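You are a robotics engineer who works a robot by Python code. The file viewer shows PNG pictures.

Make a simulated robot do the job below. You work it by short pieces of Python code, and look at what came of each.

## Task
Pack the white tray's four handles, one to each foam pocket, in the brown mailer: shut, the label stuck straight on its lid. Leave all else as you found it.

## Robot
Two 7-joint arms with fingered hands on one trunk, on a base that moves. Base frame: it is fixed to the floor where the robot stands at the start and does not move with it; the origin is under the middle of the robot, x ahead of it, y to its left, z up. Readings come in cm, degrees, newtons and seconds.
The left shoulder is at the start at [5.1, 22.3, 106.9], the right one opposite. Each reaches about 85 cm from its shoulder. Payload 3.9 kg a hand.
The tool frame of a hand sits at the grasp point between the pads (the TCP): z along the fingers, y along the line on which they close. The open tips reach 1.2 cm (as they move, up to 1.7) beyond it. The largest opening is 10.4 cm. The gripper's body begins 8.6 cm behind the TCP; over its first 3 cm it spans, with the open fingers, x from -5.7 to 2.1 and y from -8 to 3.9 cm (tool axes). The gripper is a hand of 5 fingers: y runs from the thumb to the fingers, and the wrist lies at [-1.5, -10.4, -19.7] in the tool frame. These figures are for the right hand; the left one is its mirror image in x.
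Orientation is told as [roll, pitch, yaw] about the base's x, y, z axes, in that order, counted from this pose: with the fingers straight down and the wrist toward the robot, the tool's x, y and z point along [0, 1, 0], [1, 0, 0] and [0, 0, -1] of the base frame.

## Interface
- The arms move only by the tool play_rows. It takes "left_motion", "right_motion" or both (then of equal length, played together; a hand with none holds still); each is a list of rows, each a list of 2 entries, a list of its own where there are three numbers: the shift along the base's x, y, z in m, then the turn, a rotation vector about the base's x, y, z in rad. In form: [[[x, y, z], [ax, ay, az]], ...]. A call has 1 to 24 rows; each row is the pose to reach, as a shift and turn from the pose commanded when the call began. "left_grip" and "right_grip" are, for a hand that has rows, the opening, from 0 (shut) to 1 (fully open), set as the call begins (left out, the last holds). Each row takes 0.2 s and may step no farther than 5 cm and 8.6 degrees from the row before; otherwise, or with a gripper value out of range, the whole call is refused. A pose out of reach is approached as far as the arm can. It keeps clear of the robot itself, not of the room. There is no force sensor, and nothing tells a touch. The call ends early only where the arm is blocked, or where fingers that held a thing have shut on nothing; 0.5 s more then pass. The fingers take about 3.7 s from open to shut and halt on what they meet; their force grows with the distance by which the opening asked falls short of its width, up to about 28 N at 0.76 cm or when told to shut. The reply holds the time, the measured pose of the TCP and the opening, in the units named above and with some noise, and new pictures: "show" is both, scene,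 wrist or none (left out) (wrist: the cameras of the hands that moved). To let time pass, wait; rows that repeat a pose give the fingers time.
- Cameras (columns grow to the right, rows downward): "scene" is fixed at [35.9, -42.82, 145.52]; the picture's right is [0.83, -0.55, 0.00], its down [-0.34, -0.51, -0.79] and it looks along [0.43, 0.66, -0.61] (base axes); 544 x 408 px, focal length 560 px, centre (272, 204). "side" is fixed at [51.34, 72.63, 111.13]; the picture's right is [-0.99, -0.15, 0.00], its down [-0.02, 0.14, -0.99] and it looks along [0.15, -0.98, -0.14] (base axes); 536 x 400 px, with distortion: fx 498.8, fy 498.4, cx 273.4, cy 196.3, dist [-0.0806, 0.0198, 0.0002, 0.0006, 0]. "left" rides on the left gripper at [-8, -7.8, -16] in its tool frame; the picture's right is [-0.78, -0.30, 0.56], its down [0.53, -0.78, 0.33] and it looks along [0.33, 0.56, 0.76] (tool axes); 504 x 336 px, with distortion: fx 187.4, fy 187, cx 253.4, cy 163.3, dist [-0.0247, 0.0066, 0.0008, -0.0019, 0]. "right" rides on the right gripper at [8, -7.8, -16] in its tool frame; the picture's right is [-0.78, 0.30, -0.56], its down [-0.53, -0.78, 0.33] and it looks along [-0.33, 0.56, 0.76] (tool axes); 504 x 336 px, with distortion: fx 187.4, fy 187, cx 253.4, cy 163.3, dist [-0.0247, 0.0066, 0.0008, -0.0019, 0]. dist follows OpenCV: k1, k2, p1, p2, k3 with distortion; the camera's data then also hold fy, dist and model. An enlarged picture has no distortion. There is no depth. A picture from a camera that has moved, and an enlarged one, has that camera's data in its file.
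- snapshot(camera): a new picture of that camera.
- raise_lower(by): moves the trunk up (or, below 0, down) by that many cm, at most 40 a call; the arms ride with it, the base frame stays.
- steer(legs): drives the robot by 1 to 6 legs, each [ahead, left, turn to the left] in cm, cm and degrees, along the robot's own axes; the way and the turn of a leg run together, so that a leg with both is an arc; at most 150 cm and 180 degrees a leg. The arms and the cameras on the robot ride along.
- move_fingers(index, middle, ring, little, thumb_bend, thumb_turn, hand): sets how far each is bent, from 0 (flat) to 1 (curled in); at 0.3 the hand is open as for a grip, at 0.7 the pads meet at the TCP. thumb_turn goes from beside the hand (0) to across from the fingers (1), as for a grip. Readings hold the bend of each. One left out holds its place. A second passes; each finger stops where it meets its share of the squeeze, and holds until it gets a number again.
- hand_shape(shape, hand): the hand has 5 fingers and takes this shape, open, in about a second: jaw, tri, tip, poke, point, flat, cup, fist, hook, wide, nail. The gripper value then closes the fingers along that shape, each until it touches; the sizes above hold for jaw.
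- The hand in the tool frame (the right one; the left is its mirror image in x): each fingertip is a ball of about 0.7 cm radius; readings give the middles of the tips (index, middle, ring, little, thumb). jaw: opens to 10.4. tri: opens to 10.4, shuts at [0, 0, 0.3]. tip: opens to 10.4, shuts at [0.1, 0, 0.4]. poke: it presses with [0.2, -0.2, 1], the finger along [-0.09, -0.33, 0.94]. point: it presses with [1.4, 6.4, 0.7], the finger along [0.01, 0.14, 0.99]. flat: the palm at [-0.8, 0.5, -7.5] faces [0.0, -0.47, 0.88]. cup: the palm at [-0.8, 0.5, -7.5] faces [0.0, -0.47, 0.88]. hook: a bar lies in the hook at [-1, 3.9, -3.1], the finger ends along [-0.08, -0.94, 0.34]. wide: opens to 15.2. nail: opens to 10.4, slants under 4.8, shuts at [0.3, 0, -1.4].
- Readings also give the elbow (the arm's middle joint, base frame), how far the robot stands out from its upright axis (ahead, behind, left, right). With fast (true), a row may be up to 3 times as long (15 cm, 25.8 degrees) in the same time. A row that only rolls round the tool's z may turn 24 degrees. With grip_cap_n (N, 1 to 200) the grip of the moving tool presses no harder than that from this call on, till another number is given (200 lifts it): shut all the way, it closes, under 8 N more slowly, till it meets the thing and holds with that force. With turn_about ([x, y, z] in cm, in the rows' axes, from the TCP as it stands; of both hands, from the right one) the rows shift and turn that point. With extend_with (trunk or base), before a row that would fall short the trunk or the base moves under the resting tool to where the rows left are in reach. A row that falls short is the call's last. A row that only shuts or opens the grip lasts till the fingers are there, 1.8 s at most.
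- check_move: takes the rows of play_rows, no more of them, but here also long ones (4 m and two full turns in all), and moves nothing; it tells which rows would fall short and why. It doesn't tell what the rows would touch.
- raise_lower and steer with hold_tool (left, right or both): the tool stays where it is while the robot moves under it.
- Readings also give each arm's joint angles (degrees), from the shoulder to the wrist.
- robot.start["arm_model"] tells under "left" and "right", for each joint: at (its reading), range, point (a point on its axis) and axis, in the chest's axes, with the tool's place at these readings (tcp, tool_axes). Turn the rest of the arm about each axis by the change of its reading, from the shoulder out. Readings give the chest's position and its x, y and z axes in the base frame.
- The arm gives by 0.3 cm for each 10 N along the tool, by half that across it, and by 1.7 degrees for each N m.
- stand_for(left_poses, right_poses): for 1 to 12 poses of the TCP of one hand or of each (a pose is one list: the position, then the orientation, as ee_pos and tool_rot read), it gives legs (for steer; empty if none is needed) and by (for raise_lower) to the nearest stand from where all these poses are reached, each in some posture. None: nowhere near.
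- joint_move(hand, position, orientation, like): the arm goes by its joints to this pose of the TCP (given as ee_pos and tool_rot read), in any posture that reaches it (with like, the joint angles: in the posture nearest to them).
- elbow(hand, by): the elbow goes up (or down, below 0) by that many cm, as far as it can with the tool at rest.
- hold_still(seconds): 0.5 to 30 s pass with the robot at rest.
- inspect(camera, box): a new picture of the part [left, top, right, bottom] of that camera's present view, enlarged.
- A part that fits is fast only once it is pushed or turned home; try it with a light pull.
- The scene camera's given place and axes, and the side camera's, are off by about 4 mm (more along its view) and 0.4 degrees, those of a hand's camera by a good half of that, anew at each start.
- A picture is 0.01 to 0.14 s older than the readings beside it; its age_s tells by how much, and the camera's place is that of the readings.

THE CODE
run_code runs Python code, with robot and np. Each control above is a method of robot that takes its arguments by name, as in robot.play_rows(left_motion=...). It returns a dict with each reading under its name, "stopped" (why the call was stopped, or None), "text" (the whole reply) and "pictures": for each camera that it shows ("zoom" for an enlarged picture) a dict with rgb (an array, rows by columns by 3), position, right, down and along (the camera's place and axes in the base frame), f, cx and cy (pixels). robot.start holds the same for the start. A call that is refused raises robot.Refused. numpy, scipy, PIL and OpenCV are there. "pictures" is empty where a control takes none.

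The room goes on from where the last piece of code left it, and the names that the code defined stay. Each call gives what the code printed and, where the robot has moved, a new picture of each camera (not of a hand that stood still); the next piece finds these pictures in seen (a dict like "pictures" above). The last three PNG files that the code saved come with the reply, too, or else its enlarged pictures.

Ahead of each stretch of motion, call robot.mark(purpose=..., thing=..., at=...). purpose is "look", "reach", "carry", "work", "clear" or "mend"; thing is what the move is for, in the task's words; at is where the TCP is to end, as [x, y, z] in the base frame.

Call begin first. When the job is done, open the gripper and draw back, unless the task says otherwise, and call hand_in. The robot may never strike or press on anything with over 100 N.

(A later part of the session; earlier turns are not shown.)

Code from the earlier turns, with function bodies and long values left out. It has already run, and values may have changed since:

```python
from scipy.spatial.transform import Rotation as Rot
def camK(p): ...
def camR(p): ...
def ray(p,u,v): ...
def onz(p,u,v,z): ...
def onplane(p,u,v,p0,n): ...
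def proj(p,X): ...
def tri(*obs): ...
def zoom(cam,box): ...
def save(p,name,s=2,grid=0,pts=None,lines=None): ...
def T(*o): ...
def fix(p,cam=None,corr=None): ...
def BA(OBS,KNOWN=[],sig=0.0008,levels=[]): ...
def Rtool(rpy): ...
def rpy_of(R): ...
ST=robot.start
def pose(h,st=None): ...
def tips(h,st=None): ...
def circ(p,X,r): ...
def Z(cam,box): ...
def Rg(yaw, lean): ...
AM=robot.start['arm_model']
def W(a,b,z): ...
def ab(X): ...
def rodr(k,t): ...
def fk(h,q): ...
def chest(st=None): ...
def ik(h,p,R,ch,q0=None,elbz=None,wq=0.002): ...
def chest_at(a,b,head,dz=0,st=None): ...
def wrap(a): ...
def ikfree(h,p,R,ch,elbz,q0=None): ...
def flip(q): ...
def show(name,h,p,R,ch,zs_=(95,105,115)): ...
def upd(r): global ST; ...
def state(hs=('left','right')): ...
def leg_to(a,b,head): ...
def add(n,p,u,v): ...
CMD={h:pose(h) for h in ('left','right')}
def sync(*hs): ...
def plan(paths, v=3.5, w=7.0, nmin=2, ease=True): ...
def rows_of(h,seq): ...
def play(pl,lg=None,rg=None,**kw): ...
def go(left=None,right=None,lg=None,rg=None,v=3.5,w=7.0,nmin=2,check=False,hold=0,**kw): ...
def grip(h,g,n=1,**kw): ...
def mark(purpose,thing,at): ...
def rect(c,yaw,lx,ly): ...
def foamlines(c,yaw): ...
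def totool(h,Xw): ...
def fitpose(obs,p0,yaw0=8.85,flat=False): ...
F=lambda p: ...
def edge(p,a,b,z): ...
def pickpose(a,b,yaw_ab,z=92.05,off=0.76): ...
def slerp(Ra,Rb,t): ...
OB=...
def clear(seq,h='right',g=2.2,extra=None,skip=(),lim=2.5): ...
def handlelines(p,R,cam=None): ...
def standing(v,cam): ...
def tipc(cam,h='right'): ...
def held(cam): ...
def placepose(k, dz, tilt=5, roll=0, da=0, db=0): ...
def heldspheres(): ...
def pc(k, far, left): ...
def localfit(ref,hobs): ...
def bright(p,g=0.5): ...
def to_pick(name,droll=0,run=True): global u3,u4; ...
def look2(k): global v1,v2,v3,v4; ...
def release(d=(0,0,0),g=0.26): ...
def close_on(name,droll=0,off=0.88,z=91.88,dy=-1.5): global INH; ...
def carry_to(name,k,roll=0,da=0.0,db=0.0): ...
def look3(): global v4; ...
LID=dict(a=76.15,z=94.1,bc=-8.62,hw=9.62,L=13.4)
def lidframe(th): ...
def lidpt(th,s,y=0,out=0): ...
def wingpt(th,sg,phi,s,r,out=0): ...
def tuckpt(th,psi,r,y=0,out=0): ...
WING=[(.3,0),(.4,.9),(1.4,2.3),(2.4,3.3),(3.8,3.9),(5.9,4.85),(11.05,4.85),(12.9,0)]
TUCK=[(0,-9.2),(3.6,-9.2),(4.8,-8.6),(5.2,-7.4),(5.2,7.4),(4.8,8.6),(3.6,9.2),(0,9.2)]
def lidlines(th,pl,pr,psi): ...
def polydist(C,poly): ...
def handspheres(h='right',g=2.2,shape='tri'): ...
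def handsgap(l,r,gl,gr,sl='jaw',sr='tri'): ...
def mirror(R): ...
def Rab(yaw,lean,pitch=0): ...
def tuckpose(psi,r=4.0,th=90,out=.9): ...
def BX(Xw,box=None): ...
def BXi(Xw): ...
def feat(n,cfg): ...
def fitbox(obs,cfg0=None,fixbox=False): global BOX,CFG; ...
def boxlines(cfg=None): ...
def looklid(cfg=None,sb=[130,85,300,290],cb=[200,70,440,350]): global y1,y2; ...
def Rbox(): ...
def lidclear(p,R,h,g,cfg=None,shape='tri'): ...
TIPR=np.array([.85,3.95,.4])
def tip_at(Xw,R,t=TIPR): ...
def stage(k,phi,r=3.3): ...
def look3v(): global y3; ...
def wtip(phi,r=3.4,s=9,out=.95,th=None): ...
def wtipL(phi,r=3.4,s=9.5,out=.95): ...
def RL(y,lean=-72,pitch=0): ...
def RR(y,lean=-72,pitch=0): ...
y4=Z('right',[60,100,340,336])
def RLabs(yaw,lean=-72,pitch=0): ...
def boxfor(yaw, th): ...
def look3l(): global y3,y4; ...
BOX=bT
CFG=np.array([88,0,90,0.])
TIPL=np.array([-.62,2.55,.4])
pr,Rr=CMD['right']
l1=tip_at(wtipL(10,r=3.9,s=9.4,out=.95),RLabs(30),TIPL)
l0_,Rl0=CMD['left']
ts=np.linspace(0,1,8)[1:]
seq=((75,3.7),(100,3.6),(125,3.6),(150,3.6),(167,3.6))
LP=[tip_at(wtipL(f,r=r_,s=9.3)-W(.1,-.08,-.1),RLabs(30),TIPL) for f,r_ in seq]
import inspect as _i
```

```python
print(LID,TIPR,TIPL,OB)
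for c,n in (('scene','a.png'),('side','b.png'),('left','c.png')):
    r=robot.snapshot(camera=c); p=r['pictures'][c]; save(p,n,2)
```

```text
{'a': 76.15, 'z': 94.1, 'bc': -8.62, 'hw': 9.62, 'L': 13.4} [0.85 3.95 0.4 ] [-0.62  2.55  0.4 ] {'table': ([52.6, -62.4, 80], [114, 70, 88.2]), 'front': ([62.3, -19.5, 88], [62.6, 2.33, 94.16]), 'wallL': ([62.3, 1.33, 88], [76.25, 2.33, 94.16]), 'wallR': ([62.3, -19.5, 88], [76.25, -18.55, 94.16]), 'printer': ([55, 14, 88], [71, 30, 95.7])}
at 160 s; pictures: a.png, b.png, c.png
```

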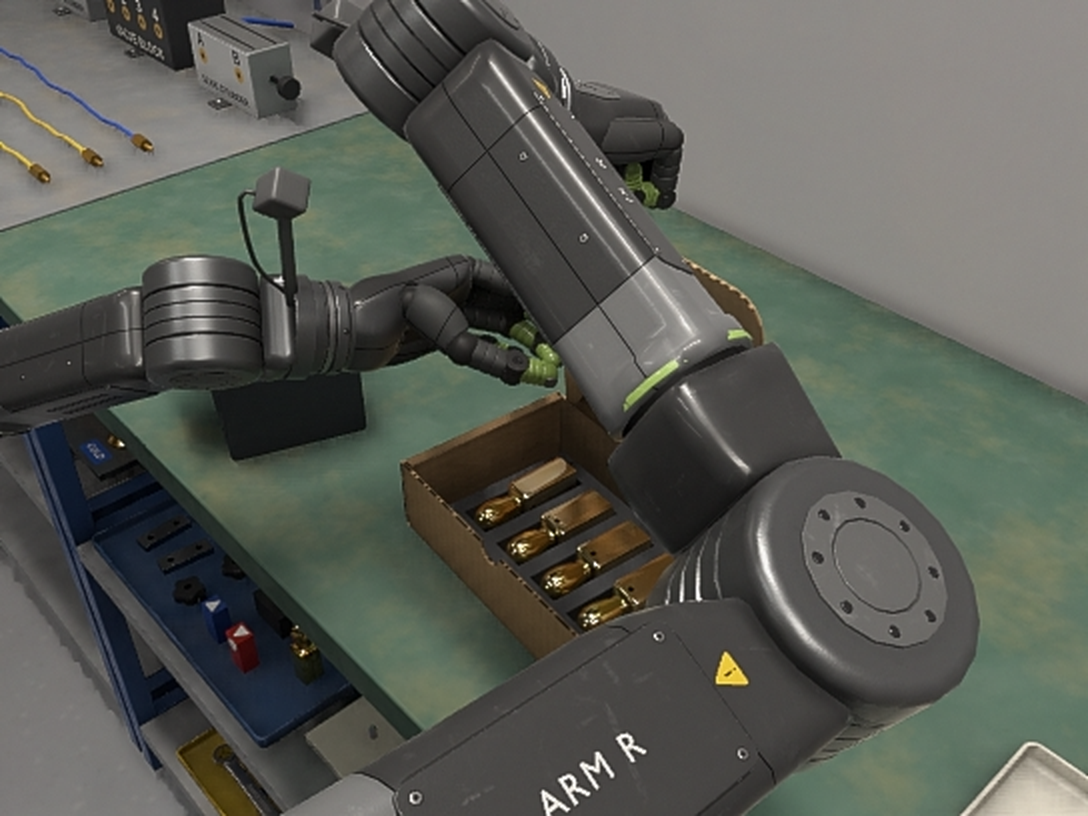

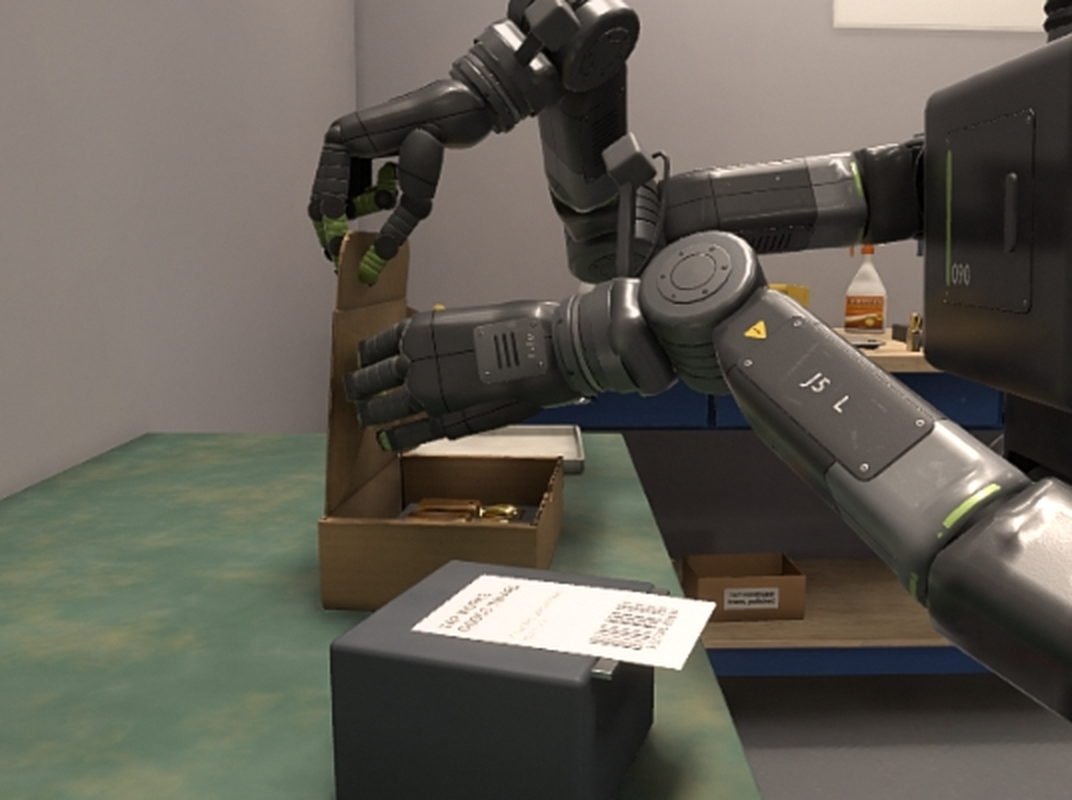

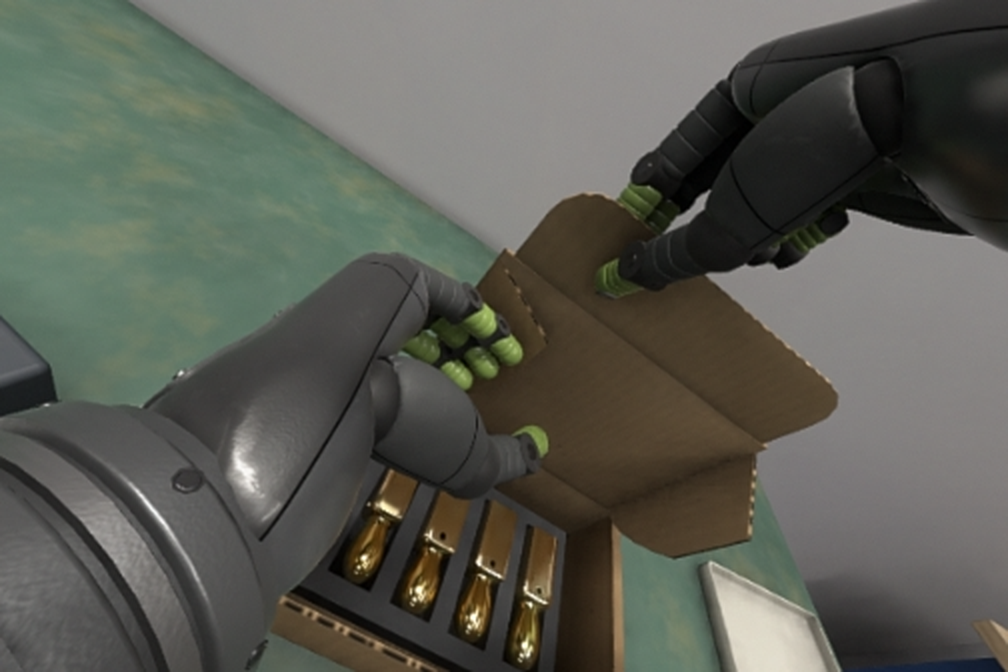

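```python
z1=Z('left',[220,80,430,300]); save(bright(z1,.7),'a.png',2,50,lines=boxlines())
z2=Z('right',[60,100,400,336]); save(bright(z2,.7),'b.png',2,50,lines=boxlines())
z3=Z('side',[140,90,300,310]); save(bright(z3,.8),'c.png',2,50,lines=boxlines())
print(WING,TUCK); print(ST['left_fingertips'],ST['right_fingertips']); print([BXi(t) for t in tips('left')]); print([BXi(t) for t in tips('right')]); print(AM['right']['range'],AM['left']['range'])
```

```text
[(0.3, 0), (0.4, 0.9), (1.4, 2.3), (2.4, 3.3), (3.8, 3.9), (5.9, 4.85), (11.05, 4.85), (12.9, 0)] [(0, -9.2), (3.6, -9.2), (4.8, -8.6), (5.2, -7.4), (5.2, 7.4), (4.8, 8.6), (3.6, 9.2), (0, 9.2)]
[[-0.57, 2.3, 0.42], [1.11, 2.49, 0.31], [2.73, 2.55, 0.0], [4.18, 2.66, -1.19], [-0.06, -2.62, 0.31]] [[0.81, 0.44, 0.42], [-0.85, 0.18, 0.3], [-2.58, -0.46, -6.59], [-3.76, -0.49, -7.01], [-0.08, -0.75, 0.23]]
[array([ 73.77,  -2.51, 103.37]), array([ 73.55,  -1.89, 101.81]), array([ 73.12,  -1.21, 100.36]), array([72.27,  0.13, 99.36]), array([ 69.63,  -5.19, 102.94])]
[array([ 75.59,  -2.64, 109.92]), array([ 75.63,  -4.33, 109.97]), array([ 73.74,  -6.47, 116.51]), array([ 73.84,  -7.65, 116.91]), array([ 74.58,  -3.75, 109.82])]
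[[-66.0, 170.0], [-23.0, 147.0], [-147.0, 147.0], [2.0, 144.0], [-164.0, 164.0], [-115.0, 115.0], [-172.0, 172.0]] [[-66.0, 170.0], [-23.0, 147.0], [-147.0, 147.0], [2.0, 144.0], [-164.0, 164.0], [-115.0, 115.0], [-172.0, 172.0]]
at 160 s; pictures: a.png, b.png, c.png
```

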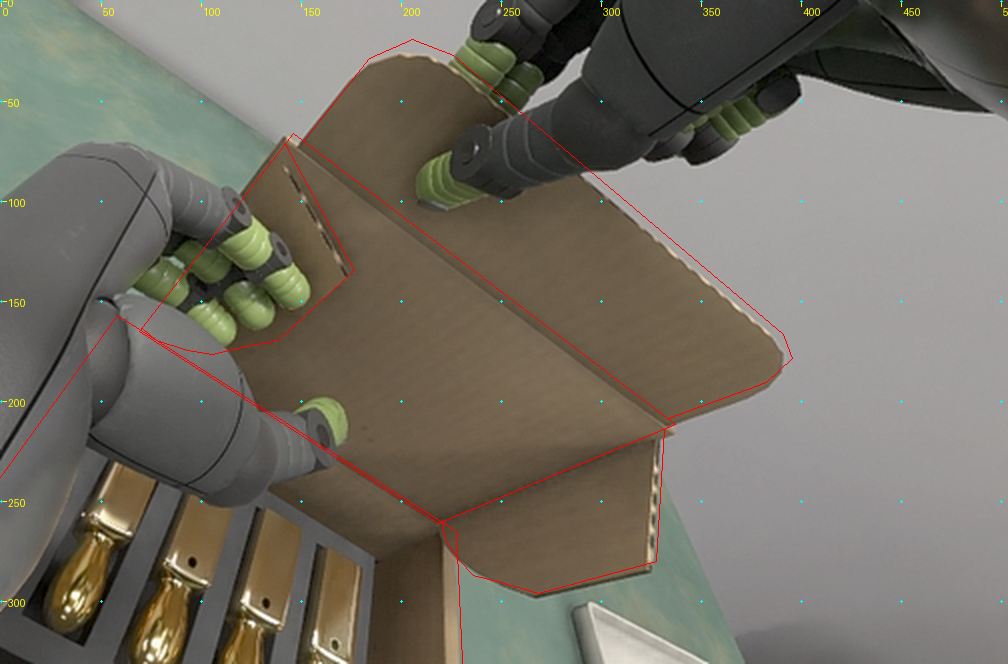

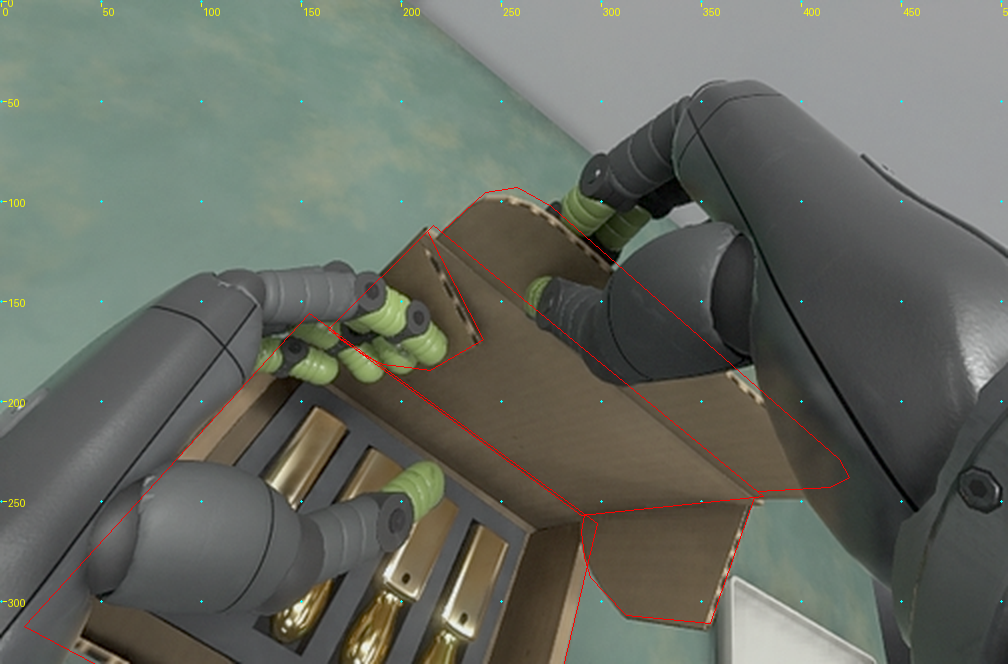

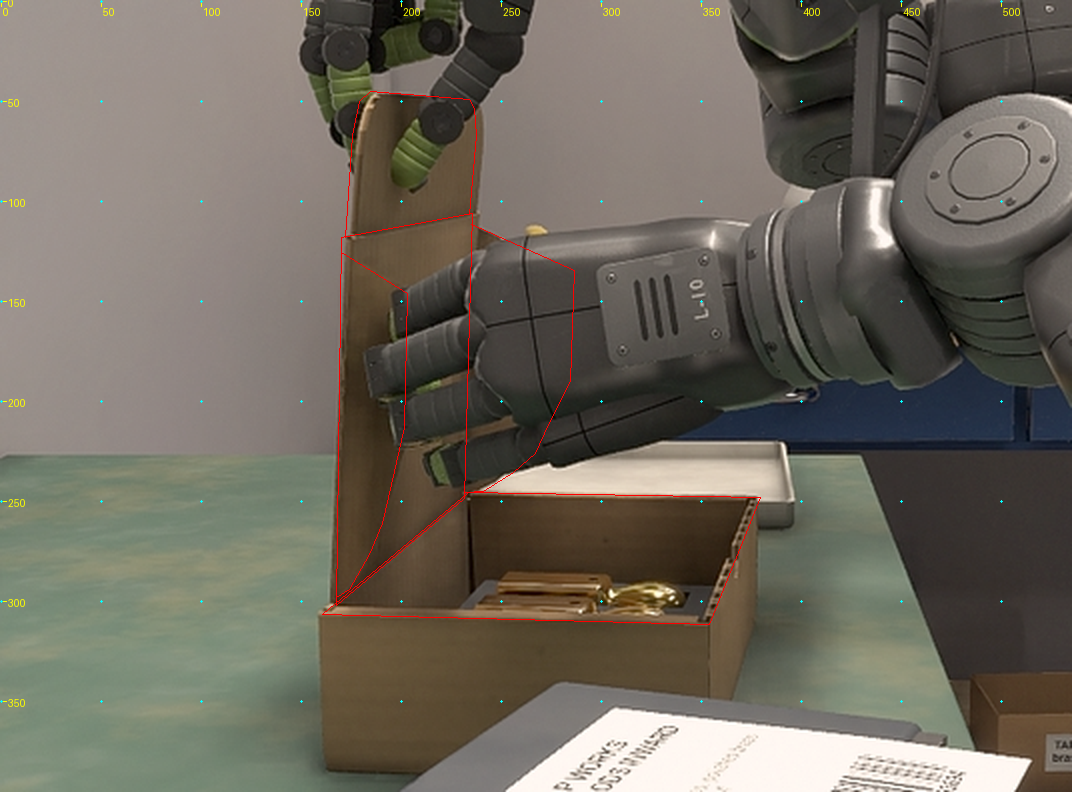

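```python
RLw=CMD['left'][1]
print('cmd tip',BXi(CMD['left'][0]+RLw@np.array(TIPL)),'model',BXi(wtipL(167,3.6,9.3)),BXi(wtipL(171,3.6,9.3)),BXi(wtipL(175,3.6,9.3)))
p0=CMD['left'][0]
d=wtipL(172,3.6,9.3)-wtipL(167,3.6,9.3)
seq=[(p0+d,RLw)]
for ph in (163,148,131,114,98,85,76,72):
    seq.append(tip_at(wtipL(ph,3.6,9.3),RLw,np.array(TIPL)))
for p,R in seq: print(ab(p),handsgap((p,R),CMD['right'],3.5,0))
mark('work','side flap of the brown mailer',seq[-1][0])
play({'left':seq})
z1=Z('left',[220,80,440,320]); save(bright(z1,.7),'a.png',2,50,lines=boxlines([87.4,90,90,5]))
z2=Z('right',[60,100,400,336]); save(bright(z2,.7),'b.png',2,50,lines=boxlines([87.4,90,90,5]))
z3=Z('side',[140,90,300,310]); save(bright(z3,.8),'c.png',2,50,lines=boxlines([87.4,90,90,5]))
```

```text
cmd tip [ 73.88  -2.22 103.41] model [ 73.99  -2.29 103.31] [ 74.22  -2.41 103.32] [ 74.46  -2.5  103.33]
[ 71.35  -3.28 102.96] 4.275807906519362
[ 70.96  -3.04 102.83] 4.50380335097916
[ 70.27  -2.36 102.8 ] 4.843116139159714
[ 69.74  -1.4  102.77] 5.38528389685945
[ 69.5   -0.32 102.76] 6.020033475946553
[ 69.58   0.71 102.75] 6.639166649729978
[ 69.85   1.51 102.76] 7.03508754086916
[ 70.14   2.02 102.77] 7.165149612735139
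[ 70.29   2.23 102.78] 7.2058360375270585
left rows 9 err ab [ 0.08 -0.16  0.03] deg [0.11 0.41 0.45] open 3.52
at 162 s; pictures: scene, left, side, a.png, b.png, c.png
```

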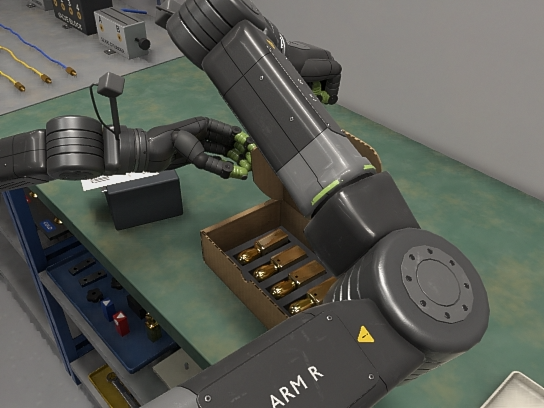

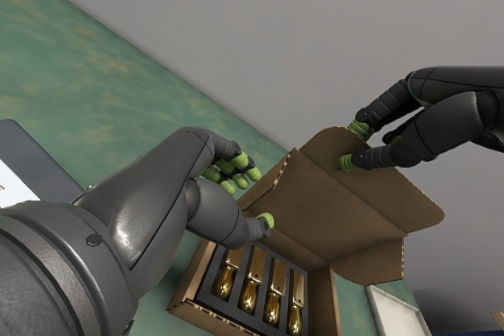

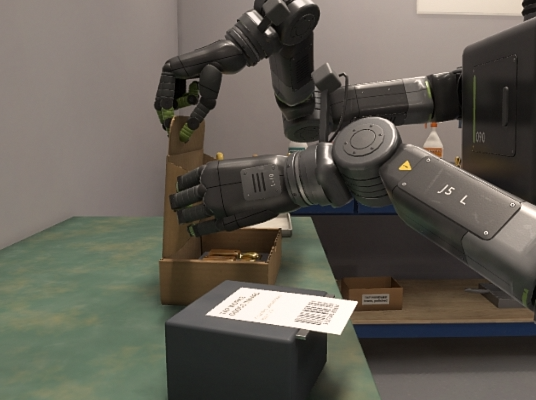

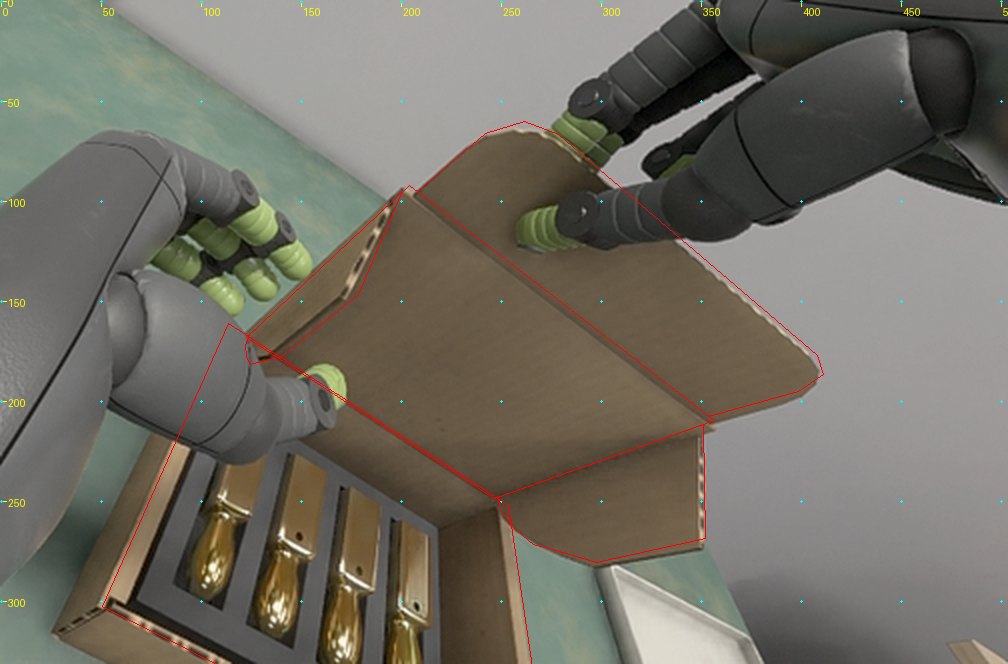

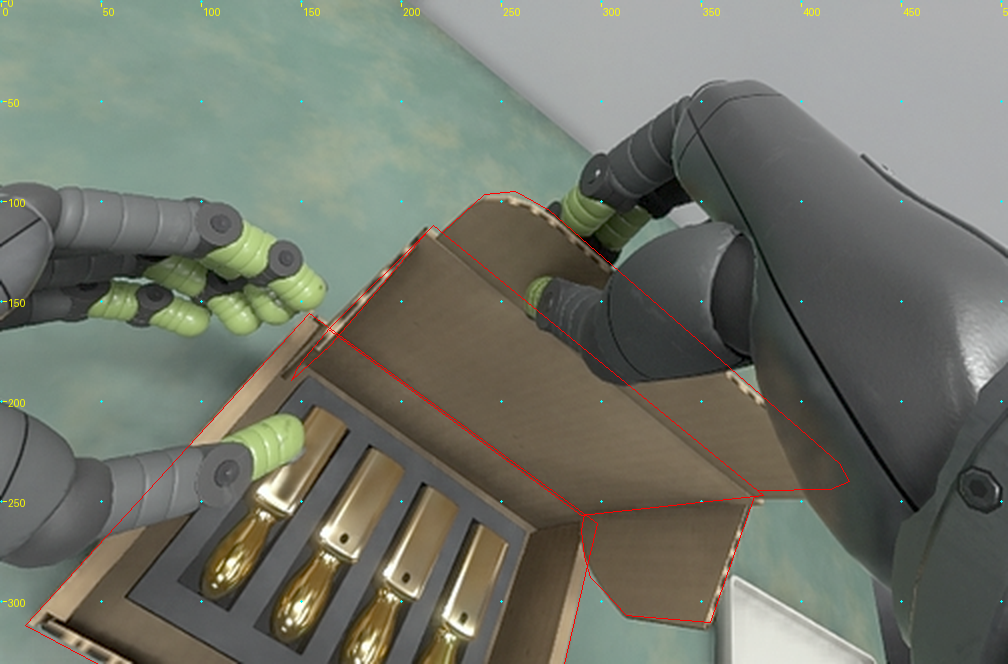

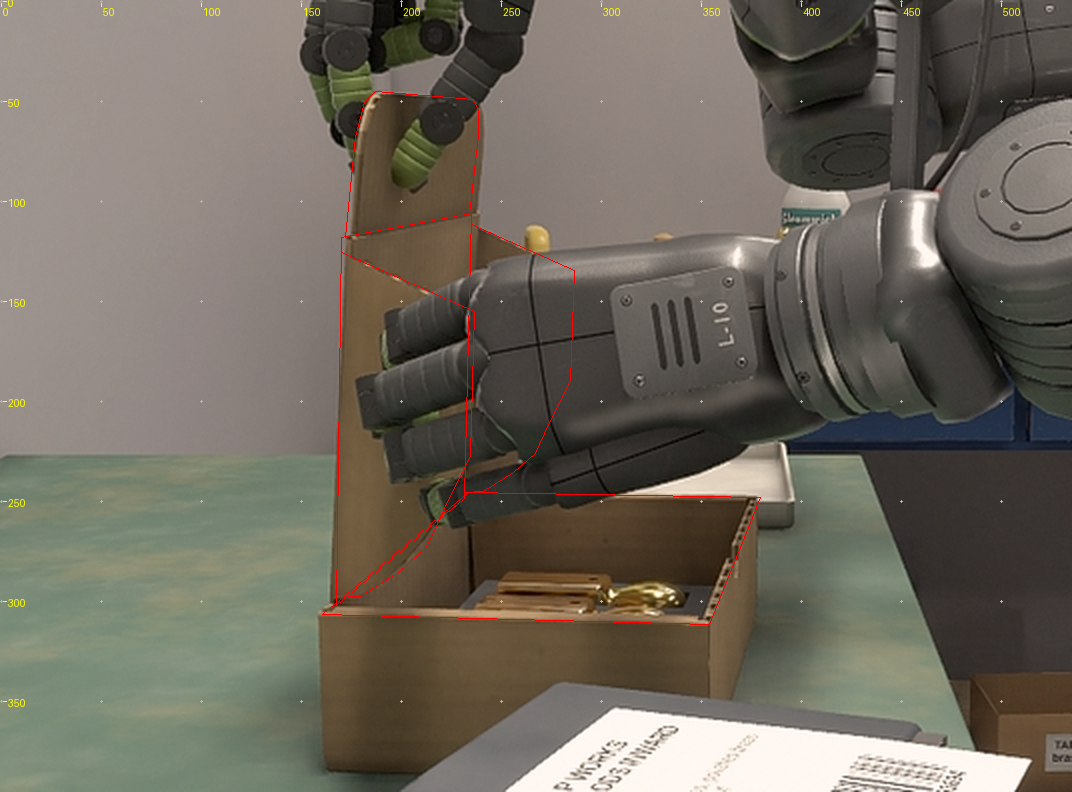

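```python
CFG=np.array([87.4,90,90,5.])
def Bp(a,b,z): return BX(W(a,b,z))
def rotb(v,deg): return Rot.from_rotvec(np.radians(deg)*(Rbox()@np.array(v,float))).as_matrix()
Zv=np.array([0,0,1.])
tI=np.array([-.62,4.3,.4]); tT=np.array([-.05,-4.35,.28]); tM=np.array([1.1,4.3,.4])
for yaw in (-3.5,3.5):
  for pit in (-2,2):
    R=RL(yaw,-40,pit); d=Rbox().T@(R@(tI-tT)); print(yaw,pit,ab(d))
```

```text
-3.5 -2 [ 8.67  0.02 -0.03]
-3.5 2 [8.65 0.02 0.58]
3.5 -2 [ 8.61 -1.04 -0.03]
3.5 2 [ 8.59 -1.04  0.57]
at 162 s; pictures: none, as the robot has not moved
```

```python
RPIN=RL(-3.5,-40,-2)
PIN=tip_at(Bp(73.7,2.15,94.04+.72),RPIN,tI)[0]
print(ab(PIN),[BXi(PIN+RPIN@t) for t in (tI,tT,tM)])
p0,R0=CMD['left']
wpl=[(0.5*(p0+PIN)+Rbox()@W(-.5,1.6,0.6),slerp(R0,RPIN,.65)),(PIN+Zv*1.3+Rbox()@W(0,.1,0),RPIN),(PIN+Zv*.4,RPIN)]
pl=go(left=wpl,v=1.6,w=6,check=True)
for i,(p,R) in enumerate(pl['left']):
    g=min(7,3.5+.56*(i+1)); print(i,ab(p),lidclear(p,R,'left',g,None,'jaw'),round(handsgap((p,R),CMD['right'],g,0),1))
q,e,pts=ik('left',PIN,RPIN,chest()); print(q.round(0),e,ab(pts[3]),ab(pts[5]))
print(clear(pl['left'],'left',7,skip=('wallL',),lim=8))
```

```text
[69.53  2.92 94.82] [array([73.7 ,  2.15, 94.76]), array([65.03,  2.13, 94.79]), array([73.58,  3.47, 93.66])]
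10 rows; every row is in reach
left fingertips at the last pose, as now bent (base frame): [[71.0, 13.2, 95.1], [70.8, 14.5, 94.0], [70.5, 16.0, 93.3], [70.5, 17.9, 93.3], [65.8, 13.1, 95.0]]
0 [ 70.17   2.71 102.57] {'lid': (2.94, 0), 'wL': (1.56, 0), 'wR': (18.21, 15), 'tuck': (4.91, 0)} 7.2
1 [ 69.95   3.38 102.07] {'lid': (3.28, 0), 'wL': (2.11, 0), 'wR': (19.01, 15), 'tuck': (5.55, 0)} 7.1
2 [ 69.77   3.83 101.41] {'lid': (3.44, 0), 'wL': (2.38, 0), 'wR': (19.66, 15), 'tuck': (6.17, 0)} 7.0
3 [ 69.64   4.09 100.65] {'lid': (3.41, 0), 'wL': (2.43, 0), 'wR': (20.17, 15), 'tuck': (6.72, 1)} 6.7
4 [69.57  4.2  99.8 ] {'lid': (3.2, 0), 'wL': (2.3, 0), 'wR': (20.58, 15), 'tuck': (7.14, 1)} 6.5
5 [69.56  4.13 98.93] {'lid': (2.79, 0), 'wL': (1.97, 0), 'wR': (20.85, 15), 'tuck': (7.25, 3)} 6.1
6 [69.56  3.76 98.06] {'lid': (2.25, 0), 'wL': (1.27, 0), 'wR': (20.51, 0), 'tuck': (7.11, 3)} 5.6
7 [69.55  3.21 96.84] {'lid': (1.77, 0), 'wL': (0.41, 0), 'wR': (19.65, 0), 'tuck': (7.16, 4)} 5.5
8 [69.53  2.97 95.77] {'lid': (1.68, 0), 'wL': (0.11, 0), 'wR': (19.35, 0), 'tuck': (7.63, 5)} 6.2
9 [69.53  2.92 95.22] {'lid': (1.68, 0), 'wL': (0.07, 0), 'wR': (19.3, 0), 'tuck': (7.93, 5)} 6.7
[ 41.  52. -40. 113.  63. -55.  57.] 0.001956491835983674 [ 37.86  36.42 102.25] [ 60.06  17.05 109.35]
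{'printer': (2.34, 9, [4.5, 1.2, -8.0]), 'front': (2.01, 9, [-0.0, -4.3, 0.3]), 'table': (5.2, 9, [0.9, 4.3, 0.4])}
at 162 s; pictures: scene, side
```

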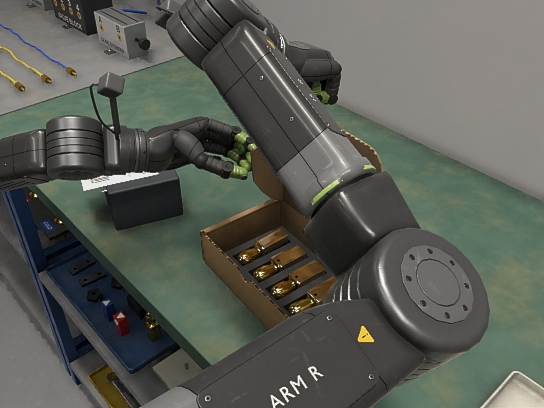

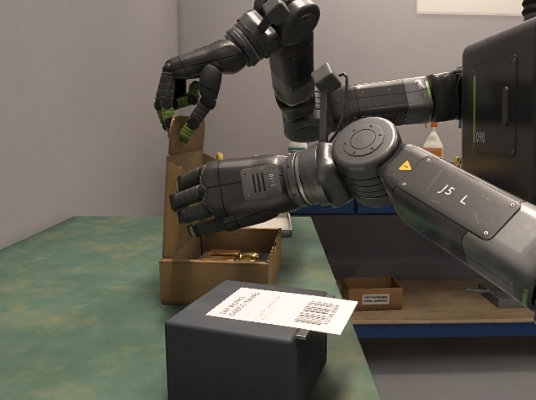

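```python
PIN=tip_at(Bp(73.6,2.22,94.04+.72),RPIN,tI)[0]
wpl=[(0.5*(p0+PIN)+Rbox()@W(-.3,1.0,0.6),slerp(R0,RPIN,.65)),(PIN+Zv*1.3+Rbox()@W(0,.15,0),RPIN),(PIN+Zv*.3,RPIN)]
mark('reach','brown mailer',PIN)
go(left=wpl,lg=7/10.4,v=1.6,w=6)
state(); print([BXi(t) for t in tips('left')])
z1=Z('left',[150,80,400,300]); save(bright(z1,.7),'a.png',2,50,lines=boxlines(),pts=tips('left'))
z2=Z('right',[60,140,260,336]); save(bright(z2,.7),'b.png',2,50,lines=boxlines(),pts=tips('left'))
z3=Z('scene',[170,130,330,290]); save(bright(z3,.8),'c.png',2,50,lines=boxlines(),pts=tips('left'))
```

```text
left rows 10 err ab [-0.02 -0.06 -0.07] deg [-67.24   5.02  44.09] open 6.99
time_s: 164.3
left_ee_pos: [68.14, 13.58, 95.05]
left_tool_rot: [-39.7, 2.2, 7.2]
left_opening: 6.99
left_shape: jaw
left_bend: [0.43, 0.43, 0.43, 0.45, 0.44, 0.99]
left_fingertips: [[-0.61, 4.22, 0.44], [1.15, 4.25, 0.38], [2.7, 4.2, -0.01], [4.21, 4.06, -1.24], [-0.15, -4.3, 0.27]]
left_joint angles: [53.7, 58.6, -57.3, 113.7, 65.7, -46.2, 64.1]
left_elbow: [32.13, 43.7, 106.91]
right_ee_pos: [74.43, 7.78, 110.24]
right_tool_rot: [0.0, -13.9, 14.5]
right_opening: 0.02
right_shape: tri
right_bend: [0.7, 0.71, 1.0, 1.0, 0.69, 1.0]
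right_fingertips: [[0.79, 0.67, 0.39], [-0.89, 0.19, 0.35], [-2.58, -0.46, -6.59], [-3.76, -0.49, -7.01], [0.08, -0.75, 0.25]]
right_joint angles: [83.5, 3.7, -63.3, 92.9, 31.3, -98.4, 62.9]
right_elbow: [60.32, -24.71, 113.94]
left joints allow a turn about the tool's z of: [20.0, -140.0]
trunk travel left (down, up): [-29.3, 9.9]
robot x, y, heading: [22.32, -7.48, 8.3]
stands out: [57.4, 37.1, 57.2, 28.8]
chest position: [20.61, -7.65, 117.88]
chest axes: [[0.9889, 0.1438, -0.0373], [-0.1439, 0.9896, -0.0013], [0.0367, 0.0066, 0.9993]]
Traceback (most recent call last):
  File "code86", line 4, in <module>
    go(left=wpl,lg=7/10.4,v=1.6,w=6)
    ~~^^^^^^^^^^^^^^^^^^^^^^^^^^^^^^
  File "code16", line 58, in go
    return play(pl,lg,rg,**kw)
  File "code16", line 50, in play
    print(r['text']); raise RuntimeError('move fell short')
                      ^^^^^^^^^^^^^^^^^^^^^^^^^^^^^^^^^^^^^
RuntimeError: move fell short
at 164 s; pictures: scene, left, side
```

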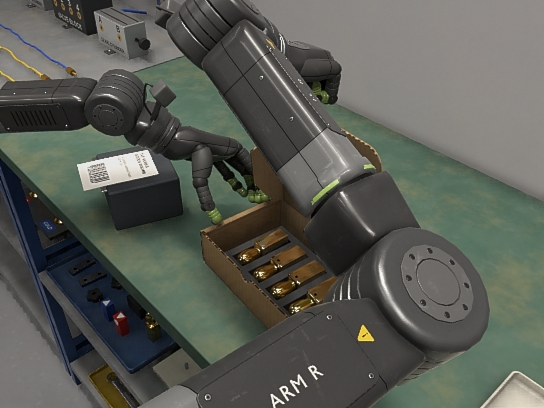

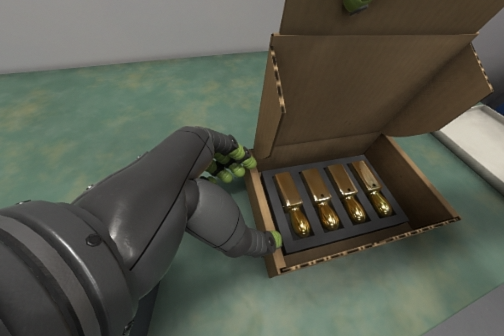

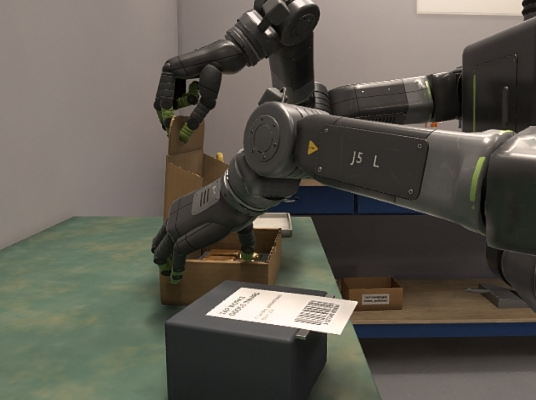

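```python
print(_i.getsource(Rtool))
R0=np.array([[0,1,0],[1,0,0],[0,0,-1.]])
p,R=pose('left'); print(ab(p-CMD['left'][0]),np.degrees(Rot.from_matrix(R@CMD['left'][1].T).as_rotvec()))
state(); print([BXi(t) for t in tips('left')])
z1=Z('left',[200,20,500,300]); save(bright(z1,.7),'a.png',2,50,lines=boxlines(),pts=tips('left'))
z2=Z('right',[60,140,260,336]); save(bright(z2,.7),'b.png',2,50,lines=boxlines(),pts=tips('left'))
z3=Z('scene',[170,130,330,290]); save(bright(z3,.8),'c.png',2,50,lines=boxlines(),pts=tips('left'))
import types
used=set()
for k,v in list(globals().items()):
    if isinstance(v,types.FunctionType) and v.__module__==Rtool.__module__:
        def names(c):
            s=set(c.co_names)
            for x in c.co_consts:
                if isinstance(x,types.CodeType): s|=names(x)
            return s
        used|=names(v.__code__)
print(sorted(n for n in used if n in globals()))
```

```text
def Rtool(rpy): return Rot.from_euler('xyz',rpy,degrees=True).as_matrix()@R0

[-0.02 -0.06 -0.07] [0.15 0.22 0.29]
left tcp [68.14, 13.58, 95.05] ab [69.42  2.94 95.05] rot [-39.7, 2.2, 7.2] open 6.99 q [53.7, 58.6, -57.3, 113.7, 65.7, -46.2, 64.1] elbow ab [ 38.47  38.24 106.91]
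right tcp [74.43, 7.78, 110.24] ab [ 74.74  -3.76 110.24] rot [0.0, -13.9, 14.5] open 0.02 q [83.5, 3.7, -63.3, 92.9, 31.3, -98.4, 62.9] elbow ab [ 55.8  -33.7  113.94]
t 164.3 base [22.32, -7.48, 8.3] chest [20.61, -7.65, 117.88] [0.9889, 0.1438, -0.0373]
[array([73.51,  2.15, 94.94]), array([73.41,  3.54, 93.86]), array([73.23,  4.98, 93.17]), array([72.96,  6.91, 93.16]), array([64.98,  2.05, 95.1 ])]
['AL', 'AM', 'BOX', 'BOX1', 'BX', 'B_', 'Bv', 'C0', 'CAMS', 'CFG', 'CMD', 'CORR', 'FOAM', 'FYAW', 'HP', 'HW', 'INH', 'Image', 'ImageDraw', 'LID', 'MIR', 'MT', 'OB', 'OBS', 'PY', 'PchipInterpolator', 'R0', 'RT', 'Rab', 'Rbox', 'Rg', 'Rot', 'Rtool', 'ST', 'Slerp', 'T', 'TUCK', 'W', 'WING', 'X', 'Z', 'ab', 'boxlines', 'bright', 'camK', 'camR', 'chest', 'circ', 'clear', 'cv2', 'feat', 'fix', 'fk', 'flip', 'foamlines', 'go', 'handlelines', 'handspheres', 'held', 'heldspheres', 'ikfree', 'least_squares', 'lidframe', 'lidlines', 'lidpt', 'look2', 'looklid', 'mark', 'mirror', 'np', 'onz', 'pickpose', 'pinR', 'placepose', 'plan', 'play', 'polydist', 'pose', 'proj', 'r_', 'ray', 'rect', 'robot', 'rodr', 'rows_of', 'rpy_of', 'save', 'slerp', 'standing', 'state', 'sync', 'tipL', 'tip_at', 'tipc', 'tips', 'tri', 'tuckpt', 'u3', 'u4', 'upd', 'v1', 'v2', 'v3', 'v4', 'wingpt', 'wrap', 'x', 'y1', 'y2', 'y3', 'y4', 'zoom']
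at 164 s; pictures: a.png, b.png, c.png
```

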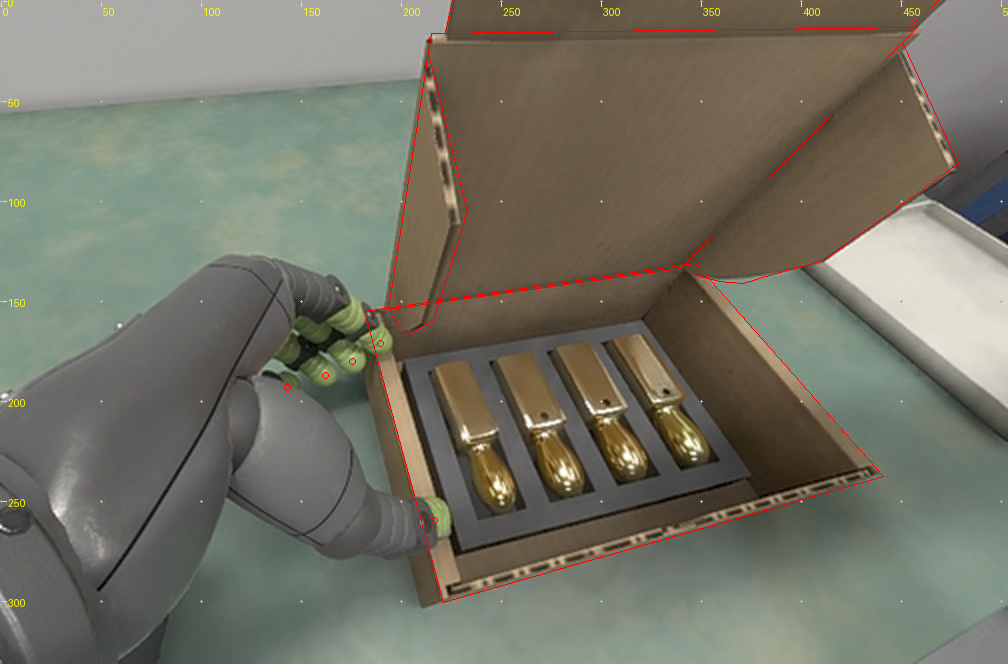

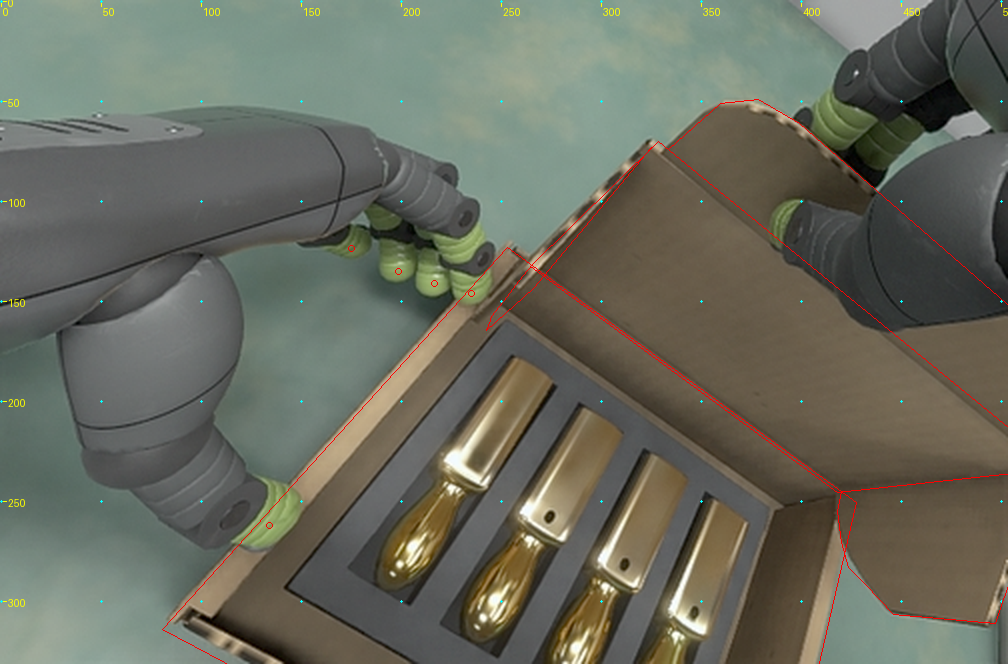

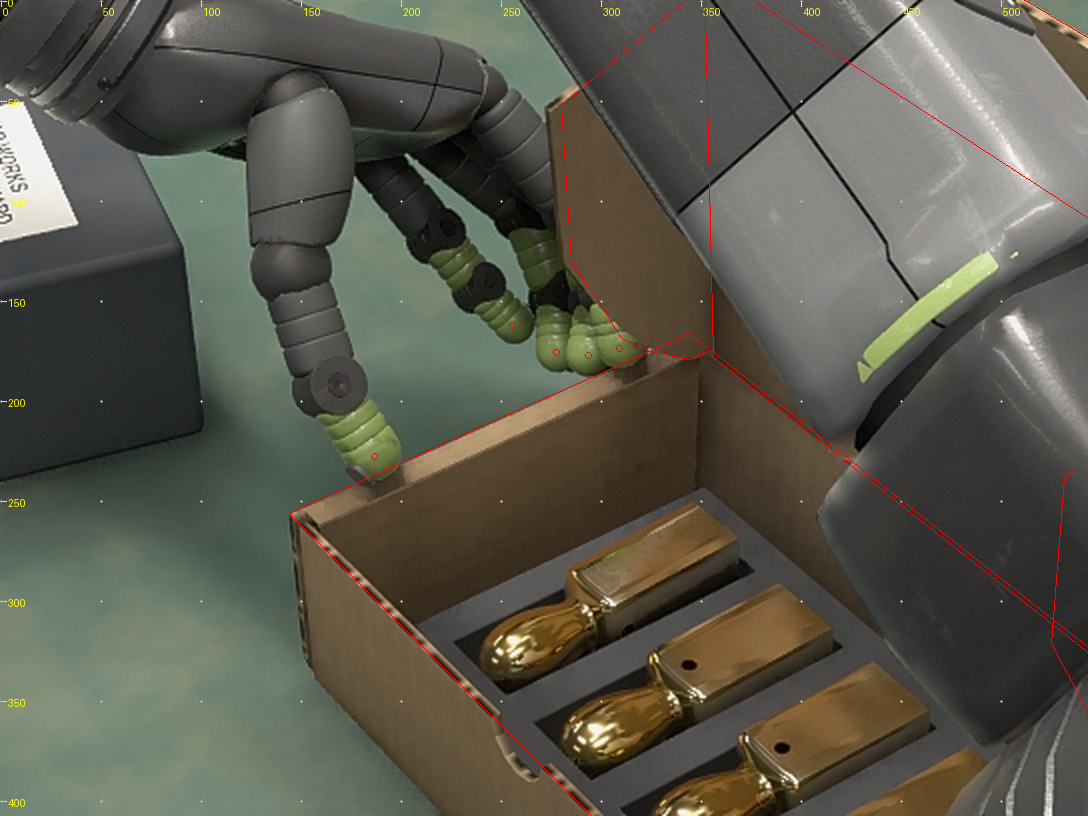

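```python
B_old,C_old=BOX.copy(),CFG.copy()
fitbox([('wLtip',z1,455,222),('wLtip',z2,520,287),('wLtip',z3,551,105),('wRtip',z1,953,166),('wRtip',z2,992,622),('lidL',z1,430,38),('lidL',z2,652,145),('FLt',z1,445,600),('FLt',z3,291,514),('FLt',z2,166,624),('FRt',z1,880,474)])
print(B_old,C_old); BOX=B_old.copy(); 
tTr=np.array([.1,-4.3,.27]); RB=.76
def thumbpath(keys,lean,n=None,beta0=10):
    # keys: (theta,psi,pitch); rolling contact of the thumb ball, starting on the flap's edge
    out=[]; p00=keys[0][2]
    for th,ps,pit in keys:
        nb=-beta0+(pit-p00)            # direction of the stuck contact normal, from down toward +a
        nf=-(th-ps)                    # flap's inward normal, from down toward +a
        if nf<nb:
            E=tuckpt(th,ps,5.15,YT,.13); c=E+W(-np.sin(np.radians(nb)),0,np.cos(np.radians(nb)))*RB; r=5.15
        else:
            r=5.15-np.radians(nf-nb)*RB; c=tuckpt(th,ps,r,YT,.13+RB)
        R=RR(0,lean,pit); out.append((BX(c)-Zv*.1-R@tTr,R,r))
    return out
YT=1.5
KEYS=[(83,5,-8),(86,30,-8),(84,50,-7),(80,70,-5),(73,88,-2),(65,100,1),(56,105,5),(46,106,9),(36,106,13),(27,106,16),(22,106,16)]
for lean in (-5,-15,-25):
    print('lean',lean)
    for k,(p,R,r) in zip(KEYS,thumbpath(KEYS,lean)):
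        cfg=[k[0],88,90,k[1]]
        q,e,pts=ik('right',p,R,chest())
        a_=lidclear(p,R,'right',7,cfg,'tri'); b_=lidclear(p,R,'right',7,cfg,'jaw')
        print(k,ab(p).round(1),round(r,2),a_['lid'],b_['lid'],round(handsgap(CMD['left'],(p,R),7,7),1),q.round(0),round(e,2))
```

```text
box [-0.78  0.37 -5.11] cfg [86.3  86.36 90.82  5.  ] res [0.07 0.03 0.04 0.03 0.06 0.07 0.08 0.05 0.03 0.07 0.09]
[-0.9   0.36 -5.45] [87.4 90.  90.   5. ]
lean -5
(83, 5, -8) [ 77.2  -7.7 112.8] 5.15 (4.81, 15) (4.81, 15) 14.9 [  89.   -0.  -52.   69.   46. -106.   58.] 0.0
(86, 30, -8) [ 76.1  -7.6 112.1] 5.15 (4.71, 15) (4.71, 15) 14.2 [  88.    1.  -52.   73.   46. -107.   60.] 0.0
(84, 50, -7) [ 74.2  -7.4 110.8] 5.15 (4.15, 6) (4.15, 6) 13.0 [  85.    2.  -53.   80.   45. -109.   64.] 0.0
(80, 70, -5) [ 72.4  -7.3 108.9] 5.15 (2.77, 0) (2.77, 0) 11.1 [  82.    4.  -55.   87.   43. -110.   68.] 0.0
(73, 88, -2) [ 70.8  -7.1 106.5] 4.9 (2.22, 22) (2.28, 0) 8.3 [  78.    5.  -57.   95.   40. -110.   72.] 0.0
(65, 100, 1) [ 69.7  -7.  104.5] 4.67 (1.2, 24) (2.09, 6) 6.2 [  75.    7.  -60.  100.   36. -109.   75.] 0.0
(56, 105, 5) [ 68.5  -6.9 102.9] 4.54 (0.61, 24) (1.86, 6) 4.8 [  73.    8.  -63.  105.   31. -109.   77.] 0.0
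(46, 106, 9) [ 67.3  -6.8 101.2] 4.45 (0.4, 24) (1.45, 6) 4.3 [  70.    8.  -67.  110.   25. -109.   80.] 0.0
(36, 106, 13) [66.4 -6.7 99.3] 4.37 (0.41, 24) (0.94, 6) 4.7 [  68.    9.  -71.  113.   19. -109.   83.] 0.0
(27, 106, 16) [65.8 -6.6 97.5] 4.29 (0.36, 6) (0.36, 6) 5.6 [  66.   10.  -75.  115.   14. -108.   85.] 0.0
(22, 106, 16) [65.7 -6.6 96.3] 4.22 (-0.16, 6) (-0.16, 6) 5.9 [  65.   10.  -76.  115.   12. -107.   85.] 0.0
lean -15
(83, 5, -8) [ 77.2  -7.8 112.7] 5.15 (4.8, 15) (4.8, 15) 14.9 [  85.    4.  -48.   76.   47. -102.   63.] 0.0
(86, 30, -8) [ 76.1  -7.7 112.1] 5.15 (4.7, 15) (4.7, 15) 14.2 [  83.    5.  -48.   79.   47. -103.   65.] 0.0
(84, 50, -7) [ 74.2  -7.5 110.8] 5.15 (4.05, 6) (4.05, 6) 13.3 [  81.    6.  -49.   86.   46. -104.   68.] 0.0
(80, 70, -5) [ 72.4  -7.3 108.8] 5.15 (2.74, 6) (2.74, 6) 12.6 [  77.    7.  -51.   93.   44. -105.   72.] 0.0
(73, 88, -2) [ 70.8  -7.2 106.5] 4.9 (1.69, 22) (2.24, 6) 10.9 [  74.    9.  -53.  100.   40. -104.   75.] 0.0
(65, 100, 1) [ 69.7  -7.  104.5] 4.67 (0.56, 24) (2.02, 6) 9.0 [  71.   11.  -56.  105.   36. -103.   78.] 0.0
(56, 105, 5) [ 68.5  -6.9 102.9] 4.54 (-0.0, 24) (1.78, 6) 7.8 [  68.   12.  -59.  110.   30. -102.   80.] 0.0
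(46, 106, 9) [ 67.3  -6.8 101.1] 4.45 (-0.09, 24) (1.35, 6) 7.2 [  65.   13.  -63.  115.   24. -102.   83.] 0.0
(36, 106, 13) [66.4 -6.7 99.3] 4.37 (-0.01, 24) (0.83, 22) 7.4 [  63.   14.  -67.  118.   18. -101.   85.] 0.0
(27, 106, 16) [65.8 -6.7 97.5] 4.29 (0.03, 24) (0.22, 22) 7.9 [ 61.  15. -71. 120.  12. -99.  87.] 0.0
(22, 106, 16) [65.7 -6.7 96.3] 4.22 (-0.29, 6) (-0.32, 22) 7.6 [ 60.  15. -72. 120.  10. -98.  87.] 0.0
lean -25
(83, 5, -8) [ 77.2  -7.8 112.7] 5.15 (4.79, 15) (4.79, 15) 14.9 [ 80.   7. -44.  82.  48. -97.  68.] 0.0
(86, 30, -8) [ 76.   -7.7 112.1] 5.15 (4.68, 15) (4.68, 15) 14.2 [ 78.   8. -44.  85.  48. -98.  69.] 0.0
(84, 50, -7) [ 74.2  -7.5 110.7] 5.15 (3.97, 6) (3.83, 22) 13.3 [ 76.   9. -45.  91.  47. -99.  72.] 0.0
(80, 70, -5) [ 72.4  -7.3 108.8] 5.15 (2.61, 22) (2.67, 22) 12.8 [ 72.  11. -47.  98.  44. -99.  75.] 0.0
(73, 88, -2) [ 70.8  -7.2 106.5] 4.9 (1.17, 22) (2.13, 22) 11.7 [ 68.  13. -49. 105.  40. -98.  78.] 0.0
(65, 100, 1) [ 69.7  -7.1 104.5] 4.67 (-0.19, 24) (1.86, 22) 10.6 [ 65.  14. -52. 110.  35. -96.  80.] 0.0
(56, 105, 5) [ 68.5  -7.  102.8] 4.54 (-0.62, 24) (1.57, 22) 9.9 [ 62.  16. -55. 115.  30. -94.  82.] 0.0
(46, 106, 9) [ 67.3  -6.9 101.1] 4.45 (-0.52, 24) (1.08, 22) 9.2 [ 60.  17. -59. 119.  23. -93.  84.] 0.0
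(36, 106, 13) [66.4 -6.8 99.2] 4.37 (-0.5, 24) (0.51, 22) 8.5 [ 57.  19. -63. 122.  16. -91.  86.] 0.0
(27, 106, 16) [65.8 -6.7 97.4] 4.29 (-0.52, 24) (-0.13, 22) 8.0 [ 55.  20. -67. 123.  10. -88.  88.] 0.0
(22, 106, 16) [65.7 -6.7 96.3] 4.22 (-0.58, 24) (-0.71, 22) 7.7 [ 54.  20. -68. 123.   8. -87.  89.] 0.0
at 164 s; pictures: none, as the robot has not moved
```

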